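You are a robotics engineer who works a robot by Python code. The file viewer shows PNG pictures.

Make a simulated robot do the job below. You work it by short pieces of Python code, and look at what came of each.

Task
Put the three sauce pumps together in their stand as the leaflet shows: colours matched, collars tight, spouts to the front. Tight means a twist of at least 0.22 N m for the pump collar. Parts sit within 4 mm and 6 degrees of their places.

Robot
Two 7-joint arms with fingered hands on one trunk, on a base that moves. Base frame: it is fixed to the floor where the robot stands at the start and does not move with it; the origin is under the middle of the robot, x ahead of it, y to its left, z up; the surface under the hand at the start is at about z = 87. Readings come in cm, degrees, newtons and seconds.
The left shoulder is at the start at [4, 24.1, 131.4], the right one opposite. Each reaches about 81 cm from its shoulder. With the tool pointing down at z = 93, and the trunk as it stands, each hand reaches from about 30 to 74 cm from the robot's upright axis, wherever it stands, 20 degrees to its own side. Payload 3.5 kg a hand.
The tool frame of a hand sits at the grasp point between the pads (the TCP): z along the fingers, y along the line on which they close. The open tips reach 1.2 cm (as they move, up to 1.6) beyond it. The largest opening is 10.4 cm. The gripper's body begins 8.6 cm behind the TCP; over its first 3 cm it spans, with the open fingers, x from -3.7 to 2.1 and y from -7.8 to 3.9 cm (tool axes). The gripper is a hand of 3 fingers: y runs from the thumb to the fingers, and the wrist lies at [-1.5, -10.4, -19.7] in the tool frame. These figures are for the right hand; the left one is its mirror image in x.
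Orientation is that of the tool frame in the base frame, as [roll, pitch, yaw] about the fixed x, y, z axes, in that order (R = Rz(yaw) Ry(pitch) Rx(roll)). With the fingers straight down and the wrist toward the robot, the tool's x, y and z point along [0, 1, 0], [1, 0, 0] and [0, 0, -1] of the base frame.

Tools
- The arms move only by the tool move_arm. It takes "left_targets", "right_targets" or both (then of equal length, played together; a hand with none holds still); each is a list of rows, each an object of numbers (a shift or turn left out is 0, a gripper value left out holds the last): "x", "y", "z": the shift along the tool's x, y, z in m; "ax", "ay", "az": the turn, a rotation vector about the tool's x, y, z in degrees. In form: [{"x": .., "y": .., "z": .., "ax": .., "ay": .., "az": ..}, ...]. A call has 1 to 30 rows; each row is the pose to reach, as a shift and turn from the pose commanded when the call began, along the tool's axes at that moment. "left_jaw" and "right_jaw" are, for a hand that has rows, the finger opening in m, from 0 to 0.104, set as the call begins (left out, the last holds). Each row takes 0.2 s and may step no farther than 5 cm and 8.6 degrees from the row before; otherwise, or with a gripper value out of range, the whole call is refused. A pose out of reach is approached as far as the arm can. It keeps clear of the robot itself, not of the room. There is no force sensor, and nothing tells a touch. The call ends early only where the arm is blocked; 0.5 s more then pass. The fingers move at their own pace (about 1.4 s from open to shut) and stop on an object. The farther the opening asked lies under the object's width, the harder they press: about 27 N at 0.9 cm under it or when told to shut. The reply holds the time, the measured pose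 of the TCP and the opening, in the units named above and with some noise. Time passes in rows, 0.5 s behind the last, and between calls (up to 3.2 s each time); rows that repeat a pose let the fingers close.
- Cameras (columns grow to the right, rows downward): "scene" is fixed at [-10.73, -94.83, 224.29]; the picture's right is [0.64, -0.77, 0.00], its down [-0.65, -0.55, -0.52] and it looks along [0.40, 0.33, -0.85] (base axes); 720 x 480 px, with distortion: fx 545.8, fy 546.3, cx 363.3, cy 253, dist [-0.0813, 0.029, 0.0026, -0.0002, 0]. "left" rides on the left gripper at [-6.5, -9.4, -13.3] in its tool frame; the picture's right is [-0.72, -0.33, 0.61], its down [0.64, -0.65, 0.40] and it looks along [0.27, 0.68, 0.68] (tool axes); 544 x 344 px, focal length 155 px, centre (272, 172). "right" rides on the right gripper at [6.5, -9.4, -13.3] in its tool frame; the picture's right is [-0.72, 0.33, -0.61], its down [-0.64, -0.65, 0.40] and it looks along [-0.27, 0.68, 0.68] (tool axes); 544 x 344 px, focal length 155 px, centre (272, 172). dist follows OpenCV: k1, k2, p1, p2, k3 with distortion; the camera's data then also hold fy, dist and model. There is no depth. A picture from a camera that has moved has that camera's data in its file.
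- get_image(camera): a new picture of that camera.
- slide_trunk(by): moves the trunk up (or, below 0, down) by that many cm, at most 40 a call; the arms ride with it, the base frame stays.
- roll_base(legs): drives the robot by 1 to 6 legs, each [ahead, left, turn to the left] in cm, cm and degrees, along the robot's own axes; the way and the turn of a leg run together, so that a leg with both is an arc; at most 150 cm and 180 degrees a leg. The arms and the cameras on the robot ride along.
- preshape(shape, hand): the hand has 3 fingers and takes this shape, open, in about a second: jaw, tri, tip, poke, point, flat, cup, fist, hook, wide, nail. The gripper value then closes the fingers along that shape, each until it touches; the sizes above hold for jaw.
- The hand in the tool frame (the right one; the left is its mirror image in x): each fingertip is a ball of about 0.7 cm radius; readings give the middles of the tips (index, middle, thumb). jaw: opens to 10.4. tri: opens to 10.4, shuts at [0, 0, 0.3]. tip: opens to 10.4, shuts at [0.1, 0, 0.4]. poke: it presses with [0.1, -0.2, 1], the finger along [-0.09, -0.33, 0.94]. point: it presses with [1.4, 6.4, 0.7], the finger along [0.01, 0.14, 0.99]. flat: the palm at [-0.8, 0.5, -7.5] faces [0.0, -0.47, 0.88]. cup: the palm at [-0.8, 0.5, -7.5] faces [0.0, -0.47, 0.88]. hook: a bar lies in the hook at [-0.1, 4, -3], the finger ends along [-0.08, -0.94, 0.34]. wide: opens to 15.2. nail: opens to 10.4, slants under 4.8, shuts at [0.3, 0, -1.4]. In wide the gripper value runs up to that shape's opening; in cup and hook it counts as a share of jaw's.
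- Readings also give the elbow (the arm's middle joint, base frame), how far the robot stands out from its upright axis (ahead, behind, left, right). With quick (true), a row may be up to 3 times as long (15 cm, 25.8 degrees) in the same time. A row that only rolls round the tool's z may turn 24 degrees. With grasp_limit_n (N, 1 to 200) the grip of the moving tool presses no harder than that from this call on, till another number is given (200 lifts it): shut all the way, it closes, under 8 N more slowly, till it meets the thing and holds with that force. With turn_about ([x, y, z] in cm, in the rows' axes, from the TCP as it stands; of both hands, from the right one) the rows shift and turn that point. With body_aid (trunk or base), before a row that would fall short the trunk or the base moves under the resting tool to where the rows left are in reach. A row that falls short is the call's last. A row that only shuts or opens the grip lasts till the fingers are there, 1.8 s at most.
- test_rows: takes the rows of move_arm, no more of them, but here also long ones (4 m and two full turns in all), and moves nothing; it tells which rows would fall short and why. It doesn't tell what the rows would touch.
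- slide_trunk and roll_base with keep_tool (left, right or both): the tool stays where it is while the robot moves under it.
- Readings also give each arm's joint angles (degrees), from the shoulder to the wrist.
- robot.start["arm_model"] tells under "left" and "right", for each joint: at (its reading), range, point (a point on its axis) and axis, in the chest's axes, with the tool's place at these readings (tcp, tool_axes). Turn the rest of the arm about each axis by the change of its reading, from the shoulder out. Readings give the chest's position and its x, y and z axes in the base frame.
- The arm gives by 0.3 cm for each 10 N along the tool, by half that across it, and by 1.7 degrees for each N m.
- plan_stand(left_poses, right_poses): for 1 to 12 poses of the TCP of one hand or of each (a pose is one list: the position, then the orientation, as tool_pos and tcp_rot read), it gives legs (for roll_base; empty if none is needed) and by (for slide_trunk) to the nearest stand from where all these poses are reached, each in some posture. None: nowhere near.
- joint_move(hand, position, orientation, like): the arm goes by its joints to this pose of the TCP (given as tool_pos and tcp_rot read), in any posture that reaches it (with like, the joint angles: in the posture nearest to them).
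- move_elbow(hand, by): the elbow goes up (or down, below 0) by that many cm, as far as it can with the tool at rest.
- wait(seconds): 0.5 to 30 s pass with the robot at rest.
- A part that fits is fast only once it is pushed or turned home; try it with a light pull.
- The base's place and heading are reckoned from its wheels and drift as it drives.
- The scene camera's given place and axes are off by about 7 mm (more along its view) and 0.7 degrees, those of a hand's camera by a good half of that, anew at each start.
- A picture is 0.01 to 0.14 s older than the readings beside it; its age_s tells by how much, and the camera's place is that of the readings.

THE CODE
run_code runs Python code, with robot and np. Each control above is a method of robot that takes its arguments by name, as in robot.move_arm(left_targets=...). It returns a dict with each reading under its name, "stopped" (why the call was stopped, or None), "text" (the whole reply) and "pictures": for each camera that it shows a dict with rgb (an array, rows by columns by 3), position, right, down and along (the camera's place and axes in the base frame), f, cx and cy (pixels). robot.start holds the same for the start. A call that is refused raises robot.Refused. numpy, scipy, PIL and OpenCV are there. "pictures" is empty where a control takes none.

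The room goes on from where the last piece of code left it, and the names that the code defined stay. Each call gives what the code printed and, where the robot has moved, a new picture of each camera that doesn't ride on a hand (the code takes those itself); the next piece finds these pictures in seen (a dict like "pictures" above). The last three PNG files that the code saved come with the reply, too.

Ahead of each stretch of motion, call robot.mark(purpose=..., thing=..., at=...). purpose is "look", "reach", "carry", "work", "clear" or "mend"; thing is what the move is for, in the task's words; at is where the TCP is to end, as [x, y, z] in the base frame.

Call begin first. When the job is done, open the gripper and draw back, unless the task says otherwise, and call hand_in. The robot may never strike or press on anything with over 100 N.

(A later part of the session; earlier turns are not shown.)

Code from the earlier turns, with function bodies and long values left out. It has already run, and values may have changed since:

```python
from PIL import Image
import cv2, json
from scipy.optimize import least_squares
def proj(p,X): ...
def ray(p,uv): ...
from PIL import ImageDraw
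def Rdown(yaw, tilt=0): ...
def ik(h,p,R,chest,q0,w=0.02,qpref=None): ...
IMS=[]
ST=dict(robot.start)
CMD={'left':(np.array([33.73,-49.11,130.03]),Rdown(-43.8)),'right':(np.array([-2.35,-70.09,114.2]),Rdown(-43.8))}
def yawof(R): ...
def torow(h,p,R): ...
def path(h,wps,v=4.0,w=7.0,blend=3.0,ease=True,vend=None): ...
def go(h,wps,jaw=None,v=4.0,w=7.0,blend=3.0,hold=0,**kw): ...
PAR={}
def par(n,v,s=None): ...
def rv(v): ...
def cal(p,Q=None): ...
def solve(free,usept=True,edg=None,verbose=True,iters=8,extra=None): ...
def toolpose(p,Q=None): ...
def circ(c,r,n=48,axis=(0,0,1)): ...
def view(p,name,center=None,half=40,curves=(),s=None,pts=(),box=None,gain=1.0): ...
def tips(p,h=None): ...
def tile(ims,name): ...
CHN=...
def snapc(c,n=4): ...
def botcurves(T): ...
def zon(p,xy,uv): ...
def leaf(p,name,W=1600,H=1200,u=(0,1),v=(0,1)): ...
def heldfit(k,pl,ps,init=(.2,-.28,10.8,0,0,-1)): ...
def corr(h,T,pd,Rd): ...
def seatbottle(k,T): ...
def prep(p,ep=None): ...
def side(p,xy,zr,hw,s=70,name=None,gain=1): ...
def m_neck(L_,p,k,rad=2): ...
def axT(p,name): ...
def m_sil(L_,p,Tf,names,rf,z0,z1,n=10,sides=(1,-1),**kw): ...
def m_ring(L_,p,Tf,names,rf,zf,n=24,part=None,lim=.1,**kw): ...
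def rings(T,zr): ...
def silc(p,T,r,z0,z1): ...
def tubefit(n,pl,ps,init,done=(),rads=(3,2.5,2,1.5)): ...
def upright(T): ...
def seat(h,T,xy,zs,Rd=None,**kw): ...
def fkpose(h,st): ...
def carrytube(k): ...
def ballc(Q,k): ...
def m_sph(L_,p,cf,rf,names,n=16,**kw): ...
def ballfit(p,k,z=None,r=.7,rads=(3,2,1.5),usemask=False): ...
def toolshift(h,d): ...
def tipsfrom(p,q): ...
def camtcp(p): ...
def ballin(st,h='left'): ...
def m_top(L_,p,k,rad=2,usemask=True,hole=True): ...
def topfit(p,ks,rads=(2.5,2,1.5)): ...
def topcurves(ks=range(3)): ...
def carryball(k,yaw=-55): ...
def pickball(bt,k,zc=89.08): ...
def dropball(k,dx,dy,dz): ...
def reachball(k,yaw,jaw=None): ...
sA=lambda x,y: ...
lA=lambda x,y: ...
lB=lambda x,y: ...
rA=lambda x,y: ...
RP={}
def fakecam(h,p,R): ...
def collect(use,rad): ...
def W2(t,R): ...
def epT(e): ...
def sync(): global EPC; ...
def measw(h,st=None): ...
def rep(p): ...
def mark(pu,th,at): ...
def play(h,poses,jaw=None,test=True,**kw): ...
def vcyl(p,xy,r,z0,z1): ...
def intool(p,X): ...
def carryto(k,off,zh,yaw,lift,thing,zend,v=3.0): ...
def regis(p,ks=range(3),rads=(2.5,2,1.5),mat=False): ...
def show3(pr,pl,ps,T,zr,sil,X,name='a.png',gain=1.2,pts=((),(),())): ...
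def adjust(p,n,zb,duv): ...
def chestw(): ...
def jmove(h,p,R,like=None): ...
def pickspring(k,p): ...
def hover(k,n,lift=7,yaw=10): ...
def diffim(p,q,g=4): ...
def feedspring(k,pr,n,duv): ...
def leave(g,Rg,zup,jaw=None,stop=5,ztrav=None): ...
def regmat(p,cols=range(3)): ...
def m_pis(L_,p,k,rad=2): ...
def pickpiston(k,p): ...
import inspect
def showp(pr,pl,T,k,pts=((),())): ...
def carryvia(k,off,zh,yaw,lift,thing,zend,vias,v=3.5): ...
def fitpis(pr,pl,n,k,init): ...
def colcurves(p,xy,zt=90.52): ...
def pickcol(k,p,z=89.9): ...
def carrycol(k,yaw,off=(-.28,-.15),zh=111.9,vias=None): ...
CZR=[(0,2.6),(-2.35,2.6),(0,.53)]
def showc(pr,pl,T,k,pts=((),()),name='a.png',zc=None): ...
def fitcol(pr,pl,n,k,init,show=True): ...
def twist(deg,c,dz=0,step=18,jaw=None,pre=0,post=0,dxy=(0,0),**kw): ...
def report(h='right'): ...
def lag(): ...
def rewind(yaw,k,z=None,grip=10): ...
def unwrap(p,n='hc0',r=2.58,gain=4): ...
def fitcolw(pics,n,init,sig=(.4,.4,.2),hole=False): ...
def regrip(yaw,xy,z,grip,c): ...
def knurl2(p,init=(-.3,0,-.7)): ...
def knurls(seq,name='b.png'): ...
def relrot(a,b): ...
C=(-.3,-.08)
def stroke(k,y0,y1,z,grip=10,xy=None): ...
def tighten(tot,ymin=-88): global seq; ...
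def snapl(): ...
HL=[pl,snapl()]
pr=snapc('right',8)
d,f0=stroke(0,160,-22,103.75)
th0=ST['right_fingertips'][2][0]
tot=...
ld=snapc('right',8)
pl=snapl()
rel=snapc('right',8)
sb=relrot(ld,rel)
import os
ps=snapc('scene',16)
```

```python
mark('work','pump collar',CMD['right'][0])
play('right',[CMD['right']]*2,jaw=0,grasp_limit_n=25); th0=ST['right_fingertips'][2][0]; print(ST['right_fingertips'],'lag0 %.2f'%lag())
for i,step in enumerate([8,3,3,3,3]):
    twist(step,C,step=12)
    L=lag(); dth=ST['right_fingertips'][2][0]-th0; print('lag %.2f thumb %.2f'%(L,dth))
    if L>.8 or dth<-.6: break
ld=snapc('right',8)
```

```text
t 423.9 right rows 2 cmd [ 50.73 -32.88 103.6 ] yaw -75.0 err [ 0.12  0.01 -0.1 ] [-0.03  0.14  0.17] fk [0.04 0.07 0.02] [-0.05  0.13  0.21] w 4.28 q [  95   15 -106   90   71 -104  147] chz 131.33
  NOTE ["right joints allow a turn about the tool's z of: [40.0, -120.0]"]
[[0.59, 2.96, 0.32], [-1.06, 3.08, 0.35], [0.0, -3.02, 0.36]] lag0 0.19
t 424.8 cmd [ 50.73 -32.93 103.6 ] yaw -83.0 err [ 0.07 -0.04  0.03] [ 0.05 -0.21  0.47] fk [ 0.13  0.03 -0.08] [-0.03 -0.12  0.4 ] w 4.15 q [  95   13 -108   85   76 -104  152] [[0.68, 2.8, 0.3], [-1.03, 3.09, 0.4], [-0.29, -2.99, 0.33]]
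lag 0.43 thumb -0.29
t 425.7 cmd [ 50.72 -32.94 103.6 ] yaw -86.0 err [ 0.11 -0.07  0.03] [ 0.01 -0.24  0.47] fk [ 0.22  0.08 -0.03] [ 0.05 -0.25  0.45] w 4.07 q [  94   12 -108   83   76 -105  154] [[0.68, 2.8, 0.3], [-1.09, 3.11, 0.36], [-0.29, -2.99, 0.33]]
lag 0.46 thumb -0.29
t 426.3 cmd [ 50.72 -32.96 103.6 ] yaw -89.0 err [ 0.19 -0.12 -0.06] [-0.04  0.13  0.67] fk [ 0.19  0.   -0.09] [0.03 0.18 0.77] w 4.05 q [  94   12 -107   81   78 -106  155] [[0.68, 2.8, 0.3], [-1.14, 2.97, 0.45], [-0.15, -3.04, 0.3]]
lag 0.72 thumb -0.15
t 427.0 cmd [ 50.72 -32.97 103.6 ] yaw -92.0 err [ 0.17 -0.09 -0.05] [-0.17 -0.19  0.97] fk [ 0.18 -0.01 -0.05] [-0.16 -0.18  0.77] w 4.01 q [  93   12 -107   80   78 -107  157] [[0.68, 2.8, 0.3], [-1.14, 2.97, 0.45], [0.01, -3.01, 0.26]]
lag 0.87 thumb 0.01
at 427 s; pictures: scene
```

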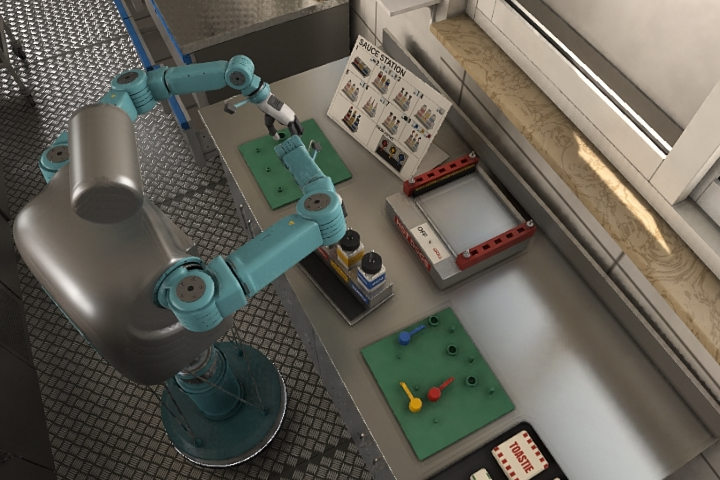

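```python
mark('clear','pump collar',CMD['right'][0]+[0,0,9])
play('right',[CMD['right']],jaw=6.2); print('lag after release %.2f'%lag()); rel=snapc('right',8); sb=relrot(ld,rel); print(sb,'Nm',-sb[0][5]/1.7)
tile([Image.fromarray(q['rgb']).resize((952,602),Image.BICUBIC) for q in(ld,rel)],'a.png')
print({k:RP[k] for k in('Hb','Hr','Hy','Tb','Tr','Ty')}); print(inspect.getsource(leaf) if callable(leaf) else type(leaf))
```

```text
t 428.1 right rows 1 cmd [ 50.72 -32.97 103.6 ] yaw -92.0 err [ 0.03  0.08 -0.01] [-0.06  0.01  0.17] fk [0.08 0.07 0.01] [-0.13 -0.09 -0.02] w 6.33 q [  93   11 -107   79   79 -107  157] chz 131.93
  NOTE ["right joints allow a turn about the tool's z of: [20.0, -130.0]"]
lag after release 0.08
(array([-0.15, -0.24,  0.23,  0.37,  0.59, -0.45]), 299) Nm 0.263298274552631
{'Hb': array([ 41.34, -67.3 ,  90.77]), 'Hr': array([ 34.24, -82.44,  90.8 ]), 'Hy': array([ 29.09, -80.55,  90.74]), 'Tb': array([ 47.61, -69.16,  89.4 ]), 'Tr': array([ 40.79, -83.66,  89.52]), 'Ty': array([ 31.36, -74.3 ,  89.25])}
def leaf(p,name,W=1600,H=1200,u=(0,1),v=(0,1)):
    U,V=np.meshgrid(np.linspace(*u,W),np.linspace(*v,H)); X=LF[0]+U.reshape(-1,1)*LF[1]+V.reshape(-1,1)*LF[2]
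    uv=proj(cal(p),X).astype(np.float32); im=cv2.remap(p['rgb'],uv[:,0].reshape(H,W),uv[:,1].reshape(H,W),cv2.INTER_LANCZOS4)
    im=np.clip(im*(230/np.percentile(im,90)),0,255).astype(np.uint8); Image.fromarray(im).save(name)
at 428 s; pictures: scene, a.png
```

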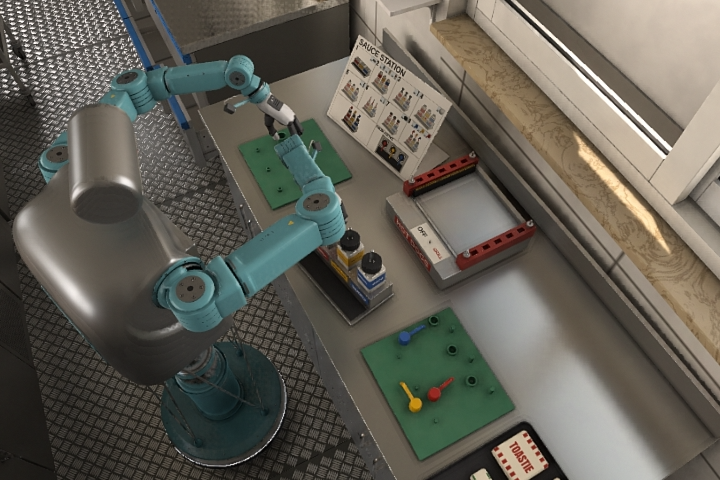

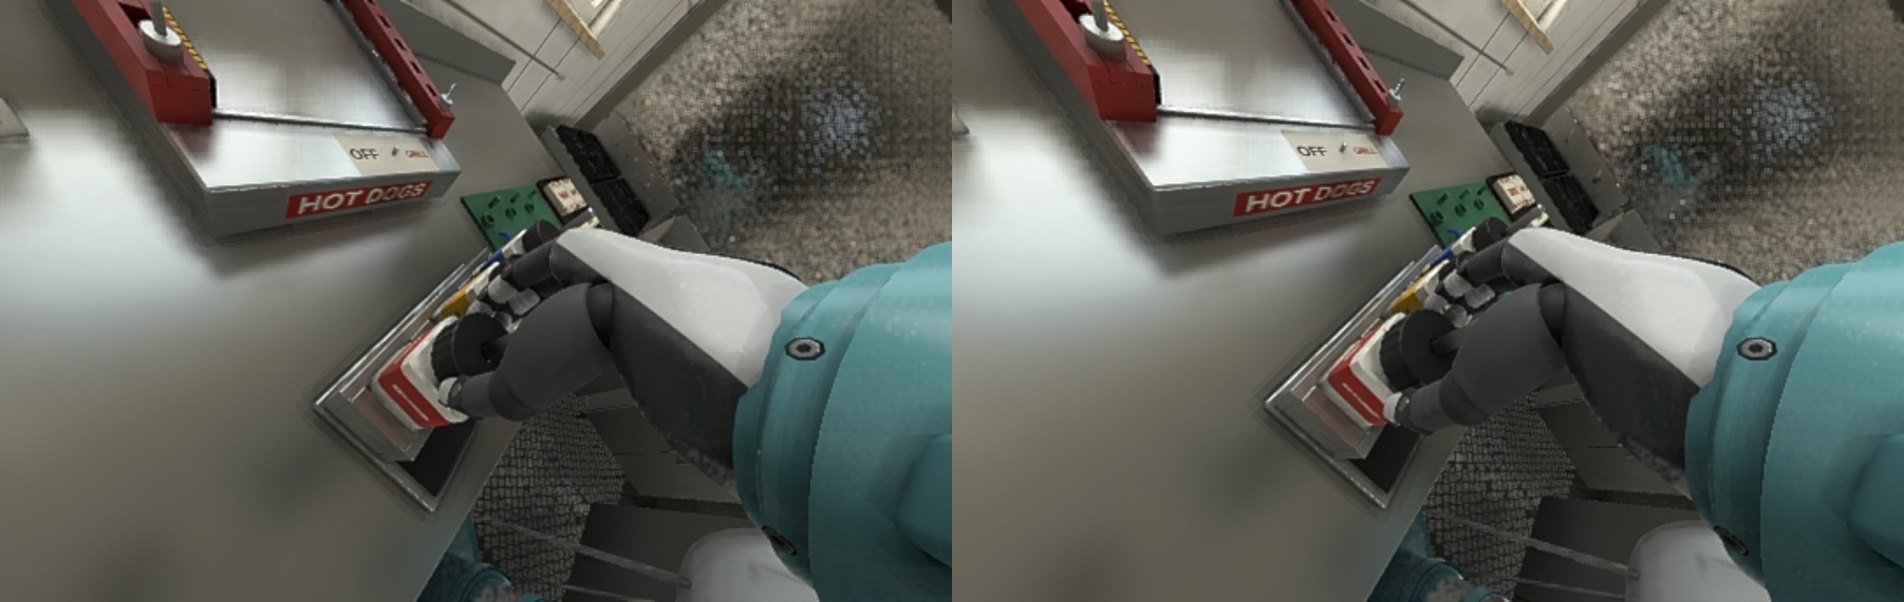

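```python
def relrot2(a,b,show=None):
    ca=cal(a); ga=a['f32'].mean(2).astype(np.uint8); gb=b['f32'].mean(2); gb=np.clip(gb*np.median(ga)/np.median(gb),0,255).astype(np.uint8)
    m=np.full(ga.shape,255,np.uint8); cv2.fillPoly(m,[np.array([[160,344],[160,215],[255,140],[305,115],[400,130],[544,120],[544,344]])],0); m[:6]=0; m[:,:6]=0
    f=cv2.goodFeaturesToTrack(ga,400,.02,5,mask=m); g,ok,_=cv2.calcOpticalFlowPyrLK(ga,gb,f,None,winSize=(13,13),maxLevel=2); f=f[ok[:,0]==1,0]; g=g[ok[:,0]==1,0]
    X=[]; keep=[]
    for u in f:
        d=ray(ca,u); s=(91-ca['position'][2])/d[2] if d[2]<-.05 else 1e3; P=ca['position']+d*s
        on=28<P[0]<100 and P[1]>-115; X.append(P if on else ca['position']+d*130); keep.append(on or d[2]<0)
    X=np.array(X)[keep]; g=g[keep]; f=f[keep]; t0=toolpose(a)[0]
    def res(x): Y=(X-t0-x[:3])@rv(x[3:])+t0; return np.r_[(proj(ca,Y)-g).ravel(),x[:3]/.6]
    s=least_squares(res,np.zeros(6),loss='cauchy',f_scale=.25); r=res(s.x)[:-3]
    if show:
        im=Image.fromarray(a['rgb']).resize((1088,688)); d=ImageDraw.Draw(im)
        for u,v in zip(f,g): d.line([tuple(u*2),tuple(u*2+(v-u)*10)],fill='yellow'); d.ellipse([*(u*2-1),*(u*2+1)],fill='red')
        im.save(show)
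    return s.x.round(2),len(f),np.median(np.abs(r)).round(2)
print(relrot2(ld,rel,'a.png'))
for q in(ld,rel): print(q['st']['right_tool_pos'],q['st'].get('right_tcp_rot'),q['st']['right_joint angles'],q['st']['chest position'],q.get('age_s'))
```

```text
(array([-0.17,  0.07,  0.02,  0.05,  0.15, -0.85]), 135, np.float64(0.11))
[50.75, -33.42, 103.55] [-179.6, -0.7, -1.4] [93.3, 11.5, -106.8, 79.8, 78.4, -107.1, 156.9] [4.67, -17.22, 131.93] 0.041
[50.61, -33.24, 103.59] [-179.5, -0.5, -2.2] [93.2, 11.3, -106.6, 79.3, 78.8, -107.4, 157.3] [4.6, -17.19, 131.93] 0.023
at 428 s; pictures: a.png
```

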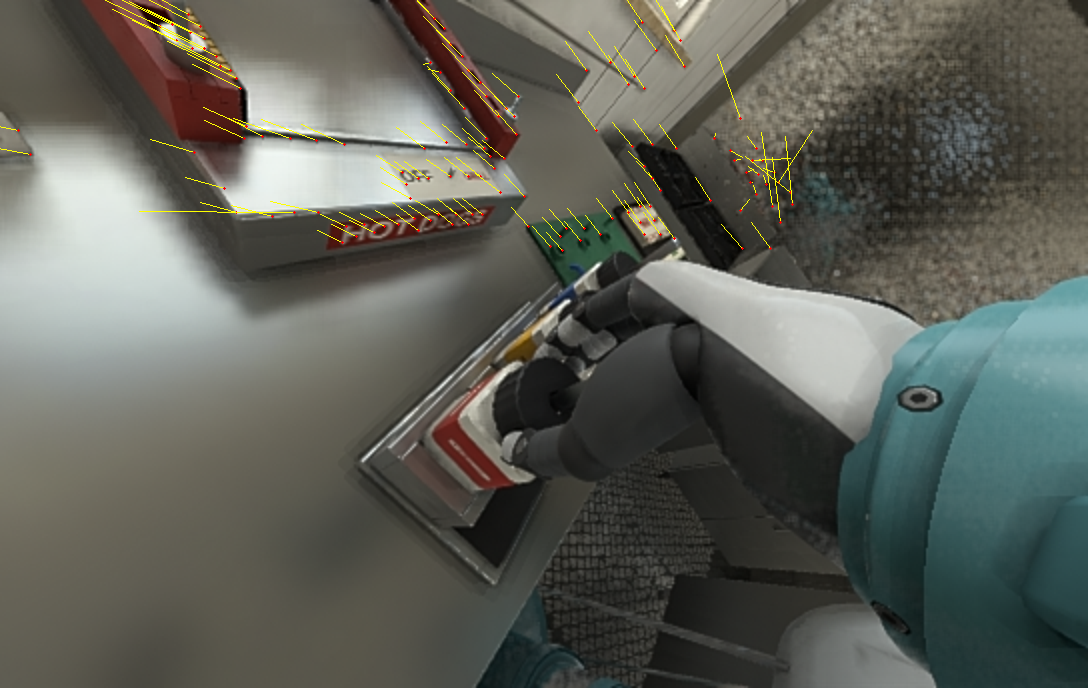

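```python
Rg=Rdown(-100); g=np.r_[RP['Hb'][:2],89.95]-Rg@[-.25,-.15,0]
mark('reach','blue pump head',g)
p0,R0=CMD['right']
go('right',[(np.r_[p0[:2],112],R0),(np.r_[44,-59,112],Rdown(-97)),(g+[0,0,13],Rg),(g+[0,0,5],Rg)],blend=2.5)
pr=snapc('right',8); pl=snapl(); ps=snapc('scene',8); regmat(pr,cols=[])
def headcurves(p,c,tip): return vcyl(p,c[:2],1.5,88.1,c[2])+[circ(tip,.4),np.array([np.r_[c[:2],90.2],np.r_[tip[:2],90.2]])]
print(intool(pr,RP['Hb']),ST['right_elbow'] if 'right_elbow' in ST else '')
view(pr,'a.png',center=RP['Hb'],half=75,s=6,gain=1.3,curves=headcurves(pr,RP['Hb'],RP['Tb'])+tips(pr))
Image.fromarray(pl['rgb']).crop((230,0,470,200)).resize((1200,1000),Image.BICUBIC).save('b.png')
```

```text
t 431.7 right rows 16 cmd [ 41.56 -67.49  94.95] yaw -100.0 err [-0.1  -0.06 -0.12] [ 0.1  -0.02 -0.03] fk [-0.1  -0.02 -0.04] [ 0.09 -0.18  0.05] w 6.26 q [  95   62 -125   97   60  -85  143] chz 131.29
  NOTE ["right joints allow a turn about the tool's z of: [80.0, -90.0]"]
[-0.03 -0.04  0.01  0.08  0.02  0.04]
[-0.23 -0.29  4.05] [20.93, -67.84, 129.98]
a.png box (175, 136, 325, 286) s 6
at 432 s; pictures: scene, a.png, b.png
```

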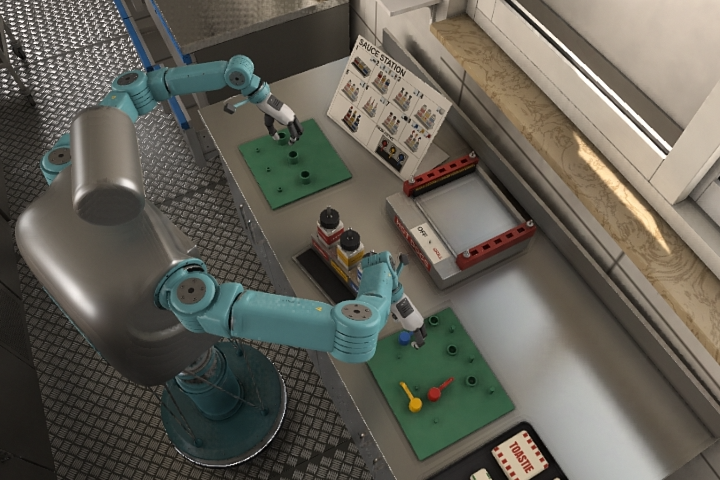

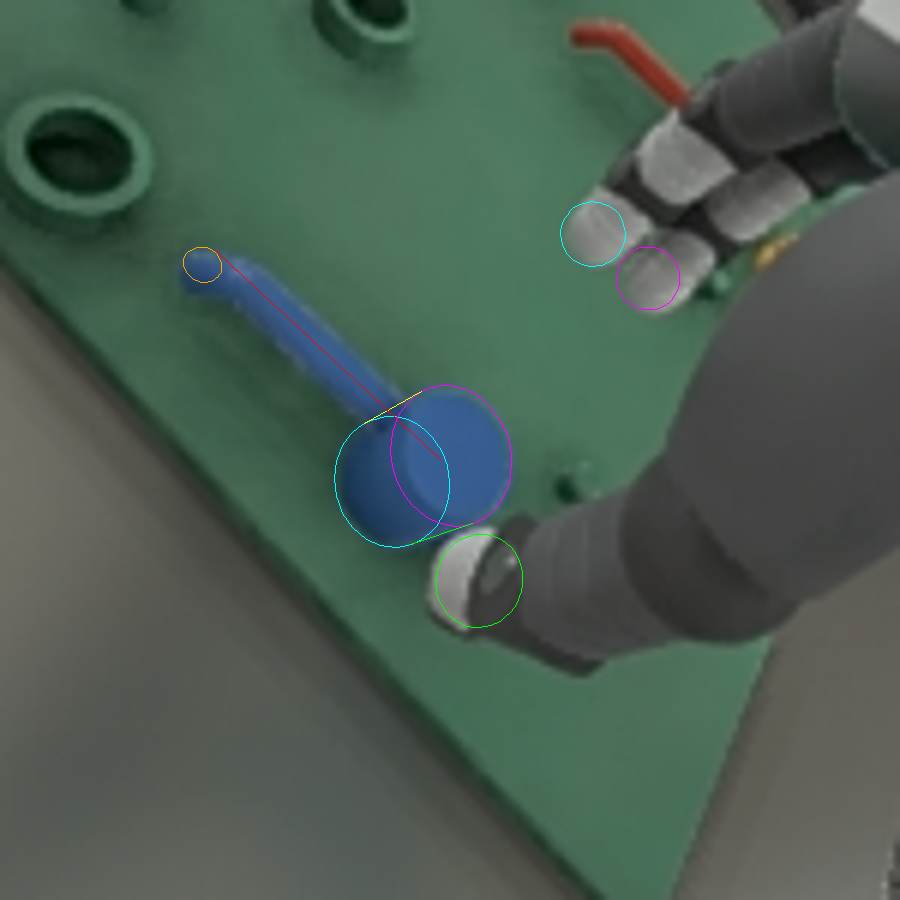

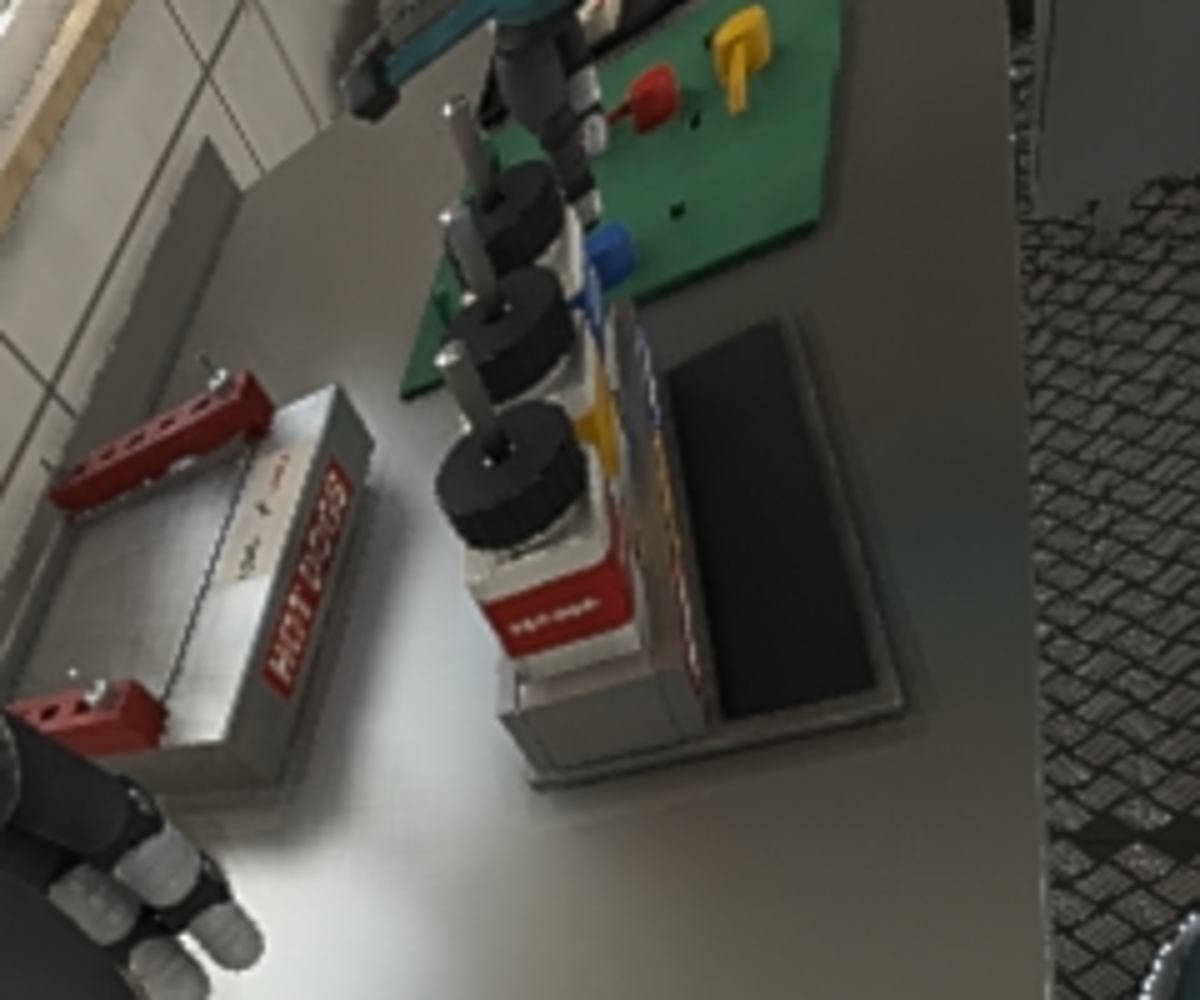

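```python
hb0=pr
def pickhead(c,p,z=89.95):
    t=intool(p,c); p0,R0=CMD['right']; p1=p0+R0@[t[0]+.25,t[1]+.15,0]
    go('right',[(np.r_[p1[:2],z],R0)],v=2.4,jaw=4.4); ra=snapc('right')
    play('right',[CMD['right']]*2,jaw=0,grasp_limit_n=14); print(ST['right_fingertips'],ballin(ST,'right')); rb=snapc('right',6)
    return ra,rb
ra,rb=pickhead(RP['Hb'],pr)
tile([view(q,None,box=(190,130,320,260),s=7,gain=1.3,curves=headcurves(q,RP['Hb'],RP['Tb'])) for q in(ra,rb)],'a.png')
```

```text
t 433.0 right rows 4 cmd [ 41.6  -67.35  89.95] yaw -100.0 err [-0.03  0.02 -0.1 ] [ 0.1  -0.02  0.07] fk [-0.03 -0.1  -0.06] [ 0.1  -0.17  0.08] w 4.42 q [  86   58 -122   91   58  -80  145] chz 131.14
  NOTE ["right joints allow a turn about the tool's z of: [100.0, -100.0]"]
t 434.5 right rows 2 cmd [ 41.6  -67.35  89.95] yaw -100.0 err [-0.01  0.02 -0.05] [ 0.1  -0.02 -0.03] fk [-0.06 -0.12 -0.05] [ 0.04 -0.05  0.13] w 2.12 q [  86   58 -122   91   58  -80  145] chz 131.14
  NOTE ["right joints allow a turn about the tool's z of: [100.0, -100.0]"]
[[0.72, 1.6, 0.41], [-1.17, 1.89, 0.43], [-0.01, -1.98, 0.25]] (array([-0.5 , -0.02]), np.float64(2.022473409302443))
at 434 s; pictures: scene, a.png
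```

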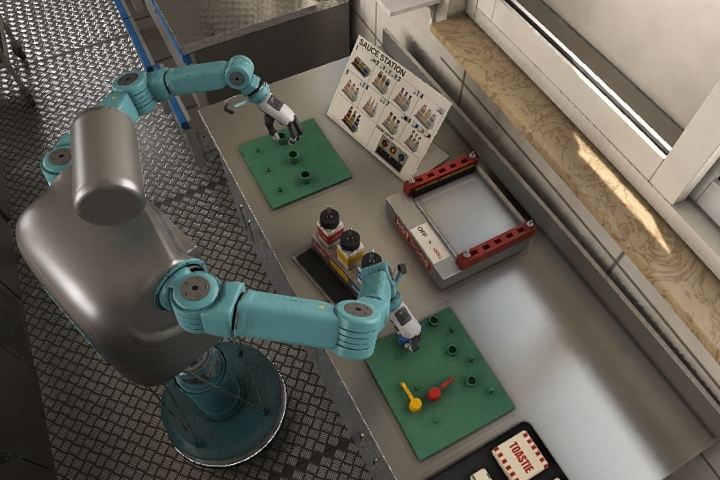

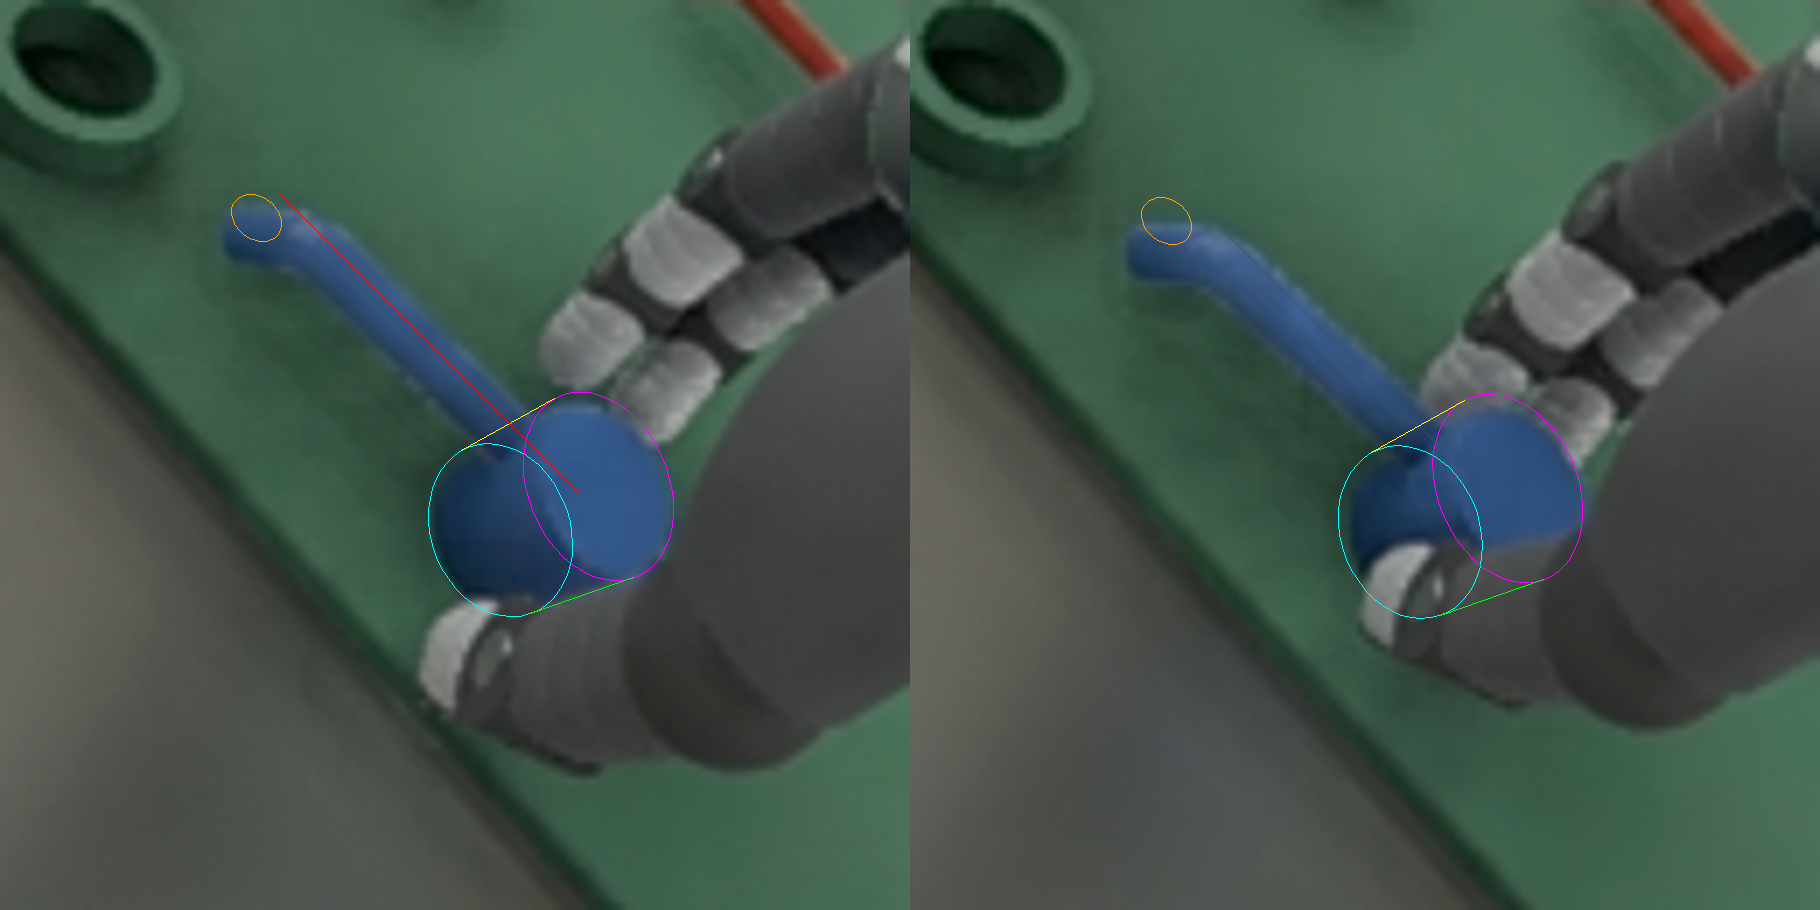

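```python
print(CHN.keys())
CHN['cb']=lambda a:(a[...,2]-(a[...,0]+a[...,1])/2)/(a.sum(2)+45)*300
CHN['cr']=lambda a:(a[...,0]-(a[...,1]+a[...,2])/2)/(a.sum(2)+45)*300
CHN['cy']=lambda a:(np.minimum(a[...,0],a[...,1])*.5+a[...,0]*.5-a[...,2])/(a.sum(2)+45)*300
par('hdd',[1.5,2.67,.8,.42],[.1,.15,.3,.1])
RSP=np.array([[0,0,1.],[0,1,0],[-1,0,0]])   # spout frame: z along the spout
def m_head(E,p,Tf,names,ch,rad,thr=4,sig=.5,**kw):
    nm=names+['hdd']; a=dict(ch=ch,pol=1,rad=rad,thr=thr,sig=sig,**kw)
    o=m_ring(E,p,Tf,nm,lambda Q:Q['hdd'][0],lambda Q:0,n=24,part='far',lim=.1,**a)
    o+=m_ring(E,p,Tf,nm,lambda Q:Q['hdd'][0],lambda Q:-Q['hdd'][1],n=24,part='near',lim=.2,**a)
    o+=m_sil(E,p,Tf,nm,lambda Q:Q['hdd'][0],-2.4,-.3,5,**a)
    Ts=lambda Q:(Tf(Q)[0]-Q['hdd'][2]*Tf(Q)[1][:,2],Tf(Q)[1]@RSP)
    o+=m_sil(E,p,Ts,nm,lambda Q:Q['hdd'][3],2.3,5.2,7,**a)
    return o
def hcurves(p,T):
    R_,H,zs,rs=PAR['hdd']; Ts=(T[0]-zs*T[1][:,2],T[1]@RSP)
    return rings(T,[(0,R_),(-H,R_)])+silc(p,T,R_,-H,0)+silc(p,Ts,rs,1.5,5.5)
def wT(n): return lambda Q:(Q[n][:3].copy(),rv([0,0,Q[n][3]]))
par('Hwb',[41.34,-67.3,90.77,-16.5],[.3,.3,.2,4]); regmat(ra,cols=[])
pics=[hb0,ra,IMS[130],IMS[121]]+[p for p in (IMS if isinstance(IMS,list) else IMS.values()) if p['cam']=='right' and abs(p['position'][0]-26.6)<1.5 and abs(p['position'][1]+56.7)<1.5][:1]+[ps]
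for rad in(2.5,1.5):
    E=[]; O=[m_head(E,p,wT('Hwb'),['Hwb'],'cb',rad) for p in pics]; solve(['Hwb','hdd'],usept=False,edg=E)
T=wT('Hwb')(PAR); tile([view(p,None,center=T[0]+T[1]@[2,0,-1],half=h_,s=330//(2*h_),curves=hcurves(p,T),pts=o,gain=1.3) for p,o,h_ in zip(pics,O,(33,41,41,41,33,20))],'a.png')
```

```text
dict_keys(['gray', 'green', 'red', 'yel', 'blue'])
[ 0.   -0.03  0.03  0.03 -0.02 -0.01]
n 238 med|r| 0.57
  Hwb [ 41.32 -67.31  90.53 -16.79] +- [0.01 0.01 0.04 0.22]
  hdd [1.55 2.16 0.54 0.44] +- [0.01 0.06 0.05 0.01]
n 235 med|r| 0.59
  Hwb [ 41.32 -67.32  90.52 -16.76] +- [0.01 0.01 0.04 0.22]
  hdd [1.56 2.14 0.53 0.44] +- [0.01 0.06 0.05 0.01]
at 434 s; pictures: a.png
```

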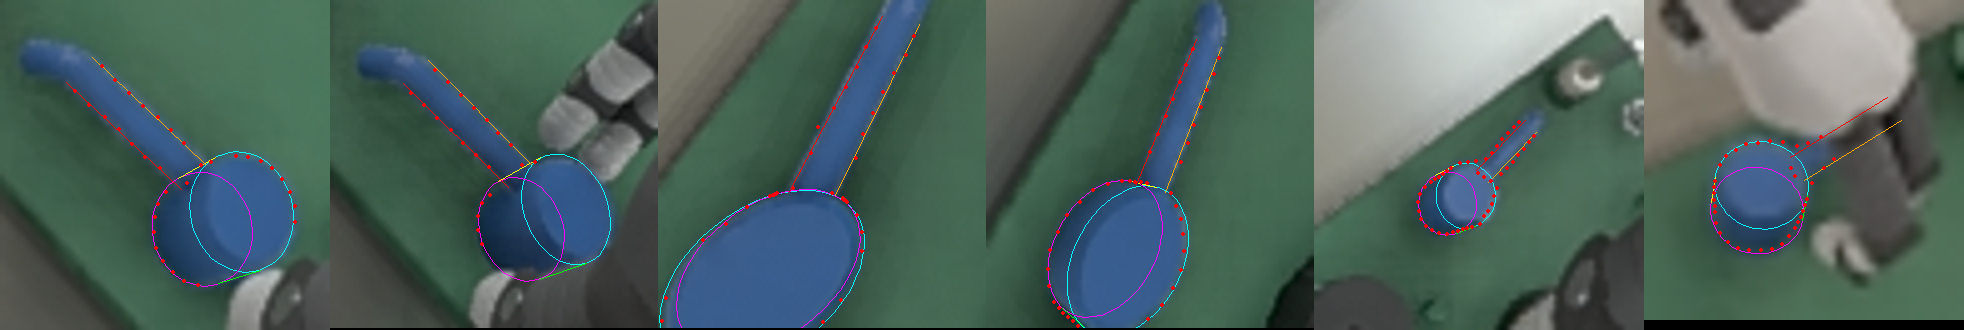

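```python
def hT(p,n):
    def Tf(Q):
        t,R=toolpose(p,Q); d=Q[n]; return t+R@d[:3],R@rv([d[3],d[4],0])@np.diag([1.,-1,-1])@rv([0,0,d[5]])
    return Tf
def azof(T): return np.degrees(np.arctan2(T[1][1,0],T[1][0,0]))
def fithead(pics,n,ch,init,sig=(.2,.2,.12,1.5,1.5,6),rads=(3,2,1.5)):
    par(n,init,sig); Tf=hT(pics[0],n)
    for rad in rads:
        E=[]; O=[m_head(E,p,Tf,[n],ch,rad,sig=.5 if p['cam']!='scene' else .7) for p in pics]; solve([n],usept=False,edg=E,verbose=rad==rads[-1])
    T=Tf(PAR); print('origin',T[0],'axis',T[1][:,2].round(3),'spout az %.1f'%azof(T),'foot',T[0]-2.42*T[1][:,2]); return T,O
T,O=fithead([rb],'hhb','cb',[-.4,-.2,-.62,0,0,-6])
FRONT=170.3
def carryhead(n,xy,zh,ztr,thing,ymid=-60.5):
    T=hT(snapc('right',1),n)(PAR); p0,R0=CMD['right']; y0=yawof(R0); dy=(FRONT-azof(T))%360; yaw=y0+dy; Rp=Rdown(yaw)
    t=np.r_[xy,zh]-Rp@np.r_[PAR[n][:2],0]; mark('carry',thing,[t[0],t[1],108.5]); print('yaw',yaw)
    ps=[(p0+[0,0,z],R0) for z in(.8,2.5)]; keep=CMD['right']; CMD['right']=ps[-1]
    d=(t-p0)[:2]; f=np.clip((ymid-p0[1])/d[1],0,.9); L1=np.hypot(f*np.linalg.norm(d),ztr-p0[2]-10); fr=.42
    w=[(p0+[0,0,10],Rdown(y0+.04*dy)),(np.r_[p0[:2]+f*d,ztr],Rdown(y0+fr*dy)),(np.r_[t[:2],max(ztr-.5,zh+.8)],Rdown(yaw-6)),(t,Rp)]
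    ps+=path('right',w,4.2,8.4,2.5); CMD['right']=keep; print(len(ps))
    if len(ps)>30: play('right',ps[:len(ps)-30+2]); ps=ps[len(ps)-30+2:]
    play('right',ps); print(ST['right_fingertips'])
    return snapc('right',8),snapl(),snapc('scene',8)
pr,pl,ps=carryhead('hhb',(47.3,-50.7),111.75,113.3,'blue pump head')
```

```text
n 26 med|r| 0.45
  hhb [-0.51 -0.14 -0.65  0.68 -0.61 -6.2 ] +- [0.06 0.1  0.11 1.44 1.38 1.31]
origin [ 41.14 -67.14  90.53] axis [ 0.01 -0.02  1.  ] spout az -16.1 foot [ 41.13 -67.1   88.11]
yaw 86.3624419202039
27
TEST: right hand would fall short: row 26, 27 (row 26: joint 3, 7 at its end (1 is at the shoulder); short by 0.3 cm and 130.0 degrees; another posture of the arm reaches the last pose; with body_aid the robot looks for a place from which the rows are in reach)
right fingertips at the last pose, as now bent (base frame): [[46.0, -49.2, 111.4], [47.8, -49.0, 111.4], [46.4, -52.8, 111.5]]
Traceback (most recent call last):
  File "code133", line 23, in <module>
    pr,pl,ps=carryhead('hhb',(47.3,-50.7),111.75,113.3,'blue pump head')
             ~~~~~~~~~^^^^^^^^^^^^^^^^^^^^^^^^^^^^^^^^^^^^^^^^^^^^^^^^^^
  File "code133", line 21, in carryhead
    play('right',ps); print(ST['right_fingertips'])
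    ~~~~^^^^^^^^^^^^
  File "code64", line 20, in play
    print('TEST:',t['text']); raise RuntimeError('not in reach')
                              ^^^^^^^^^^^^^^^^^^^^^^^^^^^^^^^^^^
RuntimeError: not in reach
at 434 s; pictures: scene
```

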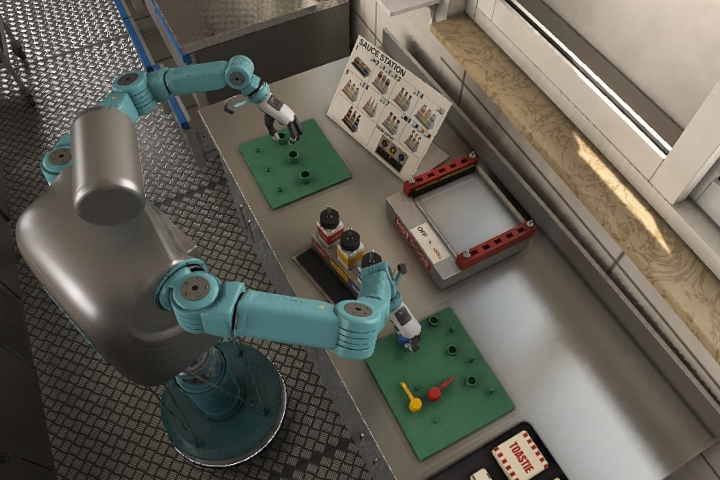

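```python
def headpath(n,xy,zh,ztr,ymid=-60.5,fr=.42,dx=0,f0=.04,up=10):
    T=hT(rb,n)(PAR); p0,R0=CMD['right']; y0=yawof(R0); dy=(FRONT-azof(T))%360; yaw=y0+dy; Rp=Rdown(yaw)
    t=np.r_[xy,zh]-Rp@np.r_[PAR[n][:2],0]
    ps=[(p0+[0,0,z],R0) for z in(.8,2.5)]; keep=CMD['right']; CMD['right']=ps[-1]
    d=(t-p0)[:2]; f=np.clip((ymid-p0[1])/d[1],0,.9)
    w=[(p0+[0,0,up],Rdown(y0+f0*dy)),(np.r_[p0[:2]+f*d+[dx,0],ztr],Rdown(y0+fr*dy)),(np.r_[t[:2],max(ztr-.5,zh+.8)],Rdown(yaw-6)),(t,Rp)]
    ps+=path('right',w,4.2,8.4,2.5); CMD['right']=keep; return ps
def testp(ps): return robot.test_rows(right_targets=[torow('right',p,R) for p,R in ps])['text'].split('\n')[0][:150]
def simq(ps):
    ch=chestw(); q=np.array(ST['right_joint angles']); out=[]
    for p,R in ps: q,e,m,el=ik('right',p,R,ch,q,qpref=q.copy()); out.append(q)
    return np.array(out)
for fr,dx,ym in[(.42,0,-60.5),(.3,0,-60.5),(.25,0,-58),(.42,4,-60.5),(.3,4,-58),(.2,2,-56)]:
    ps=headpath('hhb',(47.3,-50.7),111.75,113.3,ym,fr,dx); Q=simq(ps)
    print(fr,dx,ym,len(ps),testp(ps) if len(ps)<=30 else testp(ps[1::1][-30:]),'max q6',Q[:,5].max().round(),Q[-1].round())
```

```text
0.42 0 -60.5 27 right hand would fall short: row 26, 27 (row 26: joint 3, 7 at its end (1 is at the shoulder); short by 0.3 cm and 130.0 degrees; another posture of t max q6 -54.0 [ 105.   63. -105.   86.  131.  -72.  -74.]
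0.3 0 -60.5 27 right hand would fall short: row 26, 27 (row 26: joint 3, 7 at its end (1 is at the shoulder); short by 0.3 cm and 130.0 degrees; another posture of t max q6 -53.0 [ 104.   63. -105.   86.  131.  -73.  -74.]
0.25 0 -58 27 right hand would fall short: row 26, 27 (row 26: joint 3, 7 at its end (1 is at the shoulder); short by 0.3 cm and 130.0 degrees; another posture of t max q6 -52.0 [ 104.   63. -104.   86.  130.  -73.  -73.]
0.42 4 -60.5 27 right hand would fall short: row 26, 27 (row 26: joint 3, 7 at its end (1 is at the shoulder); short by 0.4 cm and 128.0 degrees; another posture of t max q6 -52.0 [ 104.   63. -104.   86.  130.  -73.  -73.]
0.3 4 -58 27 right hand would fall short: row 26, 27 (row 26: joint 3, 7 at its end (1 is at the shoulder); short by 0.3 cm and 130.0 degrees; another posture of t max q6 -52.0 [ 103.   64. -103.   86.  130.  -73.  -73.]
0.2 2 -56 28 right hand would fall short: row 27, 28 (row 27: joint 3, 7 at its end (1 is at the shoulder); short by 0.3 cm and 130.0 degrees; another posture of t max q6 -51.0 [ 103.   64. -103.   86.  130.  -73.  -73.]
at 434 s; pictures: scene
```

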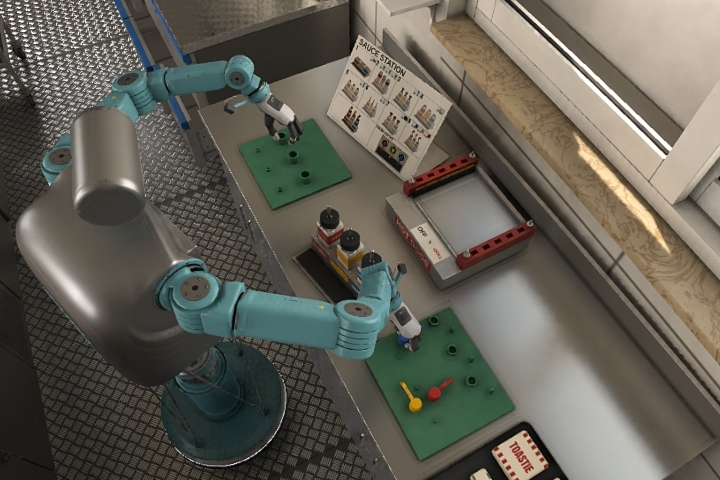

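```python
_torow=globals().get('_torow',torow); _last={'v':None}
def rowsof(h,poses):
    rows=[_torow(h,p,R) for p,R in poses]; prev=np.zeros(3)
    for r in rows:
        v=np.array([r.get(k,0) for k in('ax','ay','az')]); n=np.linalg.norm(v)
        if n>90:
            w=v*(n-360)/n
            if np.linalg.norm(w-prev)<np.linalg.norm(v-prev): v=w
        r.update(ax=float(v[0]),ay=float(v[1]),az=float(v[2])); prev=v
    return rows
src=inspect.getsource(play).replace('rows=[torow(h,p,R) for p,R in poses]','rows=rowsof(h,poses)'); exec(src,globals())
def carryhead(n,xy,zh,ztr,thing,**kw):
    ps=headpath(n,xy,zh,ztr,**kw); t=ps[-1][0]; mark('carry',thing,[t[0],t[1],108.5]); print(len(ps))
    if len(ps)>30: k=len(ps)-28; play('right',ps[:k]); ps=ps[k:]
    play('right',ps); print(ST['right_fingertips'])
    return snapc('right',8),snapl(),snapc('scene',8)
pr,pl,ps=carryhead('hhb',(47.3,-50.7),111.75,113.3,'blue pump head',fr=.38)
regis(pr,ks=[])
T,O=fithead([pr,pl,ps],'hhb','cb',PAR['hhb'],sig=(.15,.15,.12,1.5,1.5,3))
def showh(pics,T,xy,O=None,zc=None,name='a.png',zs=109.0):
    X=np.r_[xy,T[0][2]-2.5 if zc is None else zc]; O=O or [()]*3
    tile([view(p,None,center=X,half=h_,s=s_,curves=hcurves(p,T)+vcyl(p,xy,.45,104.3,zs)+rings((np.r_[xy,104.3],np.eye(3)),CZR[:2]),gain=1.4,pts=o) for p,h_,s_,o in zip(pics,(50,28,24),(7,12,12),O)],name)
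showh([pr,pl,ps],T,(47.3,-50.7),O)
```

```text
27
t 440.5 right rows 27 cmd [ 46.8  -50.53 111.75] yaw 86.4 err [-0.08  0.    0.1 ] [ 0.11  0.19 -0.19] fk [ 0.08 -0.07  0.06] [ 0.1   0.25 -0.15] w 2.1 q [ 104   63 -105   86  131  -72  -74] chz 131.4
  NOTE ["right joints allow a turn about the tool's z of: [230.0, -120.0]"]
[[0.6, 1.51, 0.49], [-1.08, 1.82, 0.33], [-0.01, -1.98, 0.25]]
n 66 med|r| 0.54
  hhb [-0.65 -0.05 -0.56  2.09 -0.6  -7.59] +- [0.04 0.05 0.03 1.38 1.11 1.1 ]
origin [ 47.35 -50.65 112.37] axis [-0.    0.04  1.  ] spout az 168.6 foot [ 47.36 -50.74 109.95]
at 441 s; pictures: scene, a.png
```

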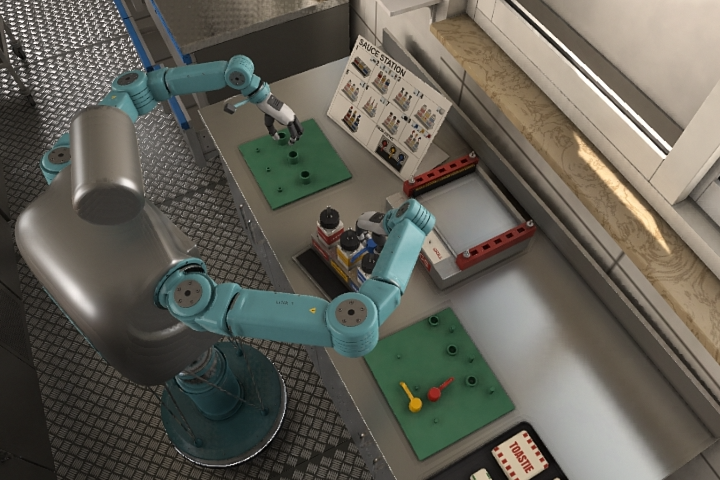

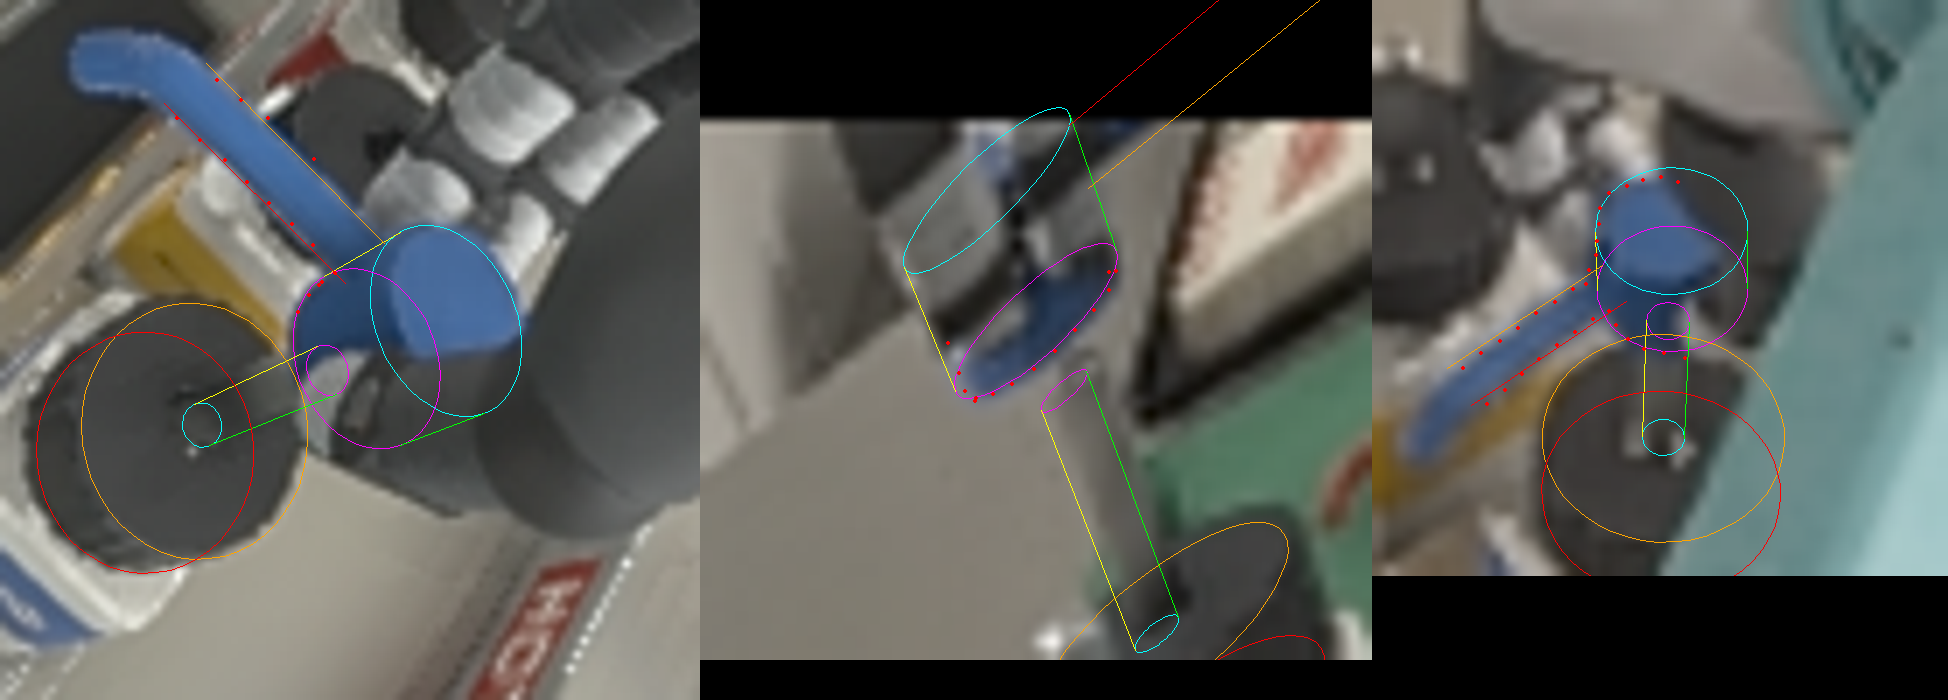

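```python
def fitpump(pics,n,xy):
    par(n,[xy[0],xy[1],104.3,0,0],[.3,.3,.08,.7,.7]); Tf=lambda Q:(Q[n][:3].copy(),rv([Q[n][3],Q[n][4],0]))
    for rad in(2.5,2,1.5):
        E=[]; O=[]
        for p in pics:
            s=.5 if p['cam']!='scene' else .7
            a=m_ring(E,p,Tf,[n],lambda Q:2.58,lambda Q:-2.35,n=30,part='near',lim=.1,pol=-1,rad=rad,thr=9,sig=s)
            a+=m_ring(E,p,Tf,[n],lambda Q:2.58,lambda Q:0,n=30,part='far',lim=.1,pol=-1,rad=rad,thr=9,sig=s)
            a+=m_sil(E,p,Tf,[n],lambda Q:2.58,-2.1,-.3,4,pol=-1,rad=rad,thr=9,sig=s)
            if p['cam']=='left': a+=m_sil(E,p,Tf,[n],lambda Q:.47,1.8,4.4,7,pol=-1,rad=min(rad,1.8),thr=2.5,sig=.4)
            O.append(a)
        solve([n],usept=False,edg=E,verbose=rad==1.5)
    T=Tf(PAR); print('stem top',T[0]+4.7*T[1][:,2]); return T,O
def showhp(pics,T,Tp,O=None,name='a.png',zc=None,hs=((36,9),(22,15),(21,13))):
    X=np.r_[Tp[0][:2],T[0][2]-3.7 if zc is None else zc]; O=O or [()]*3
    tile([view(p,None,center=X,half=h_,s=s_,curves=hcurves(p,T)+rings(Tp,[(0,2.58),(-2.35,2.58),(4.7,.45)])+silc(p,Tp,.45,0,4.7),gain=1.4,pts=o) for p,(h_,s_),o in zip(pics,hs,O)],name)
Tp,O=fitpump([pr,pl,ps],'pw2',(47.2,-50.68)); showhp([pr,pl,ps],T,Tp,O)
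side(pl,Tp[0][:2],(103,113),3.5,s=90,name='b.png',gain=1.3); print(PAR['im%d'%pr['id']],PAR['im%d'%pl['id']])
```

```text
n 95 med|r| 0.61
  pw2 [ 47.   -50.8  104.42   0.05   0.51] +- [0.02 0.03 0.03 0.63 0.33]
stem top [ 47.04 -50.8  109.12]
[-0.04  0.05 -0.03  0.04  0.07  0.05] [ 0.01  0.   -0.01  0.02 -0.    0.04]
at 441 s; pictures: a.png, b.png
```

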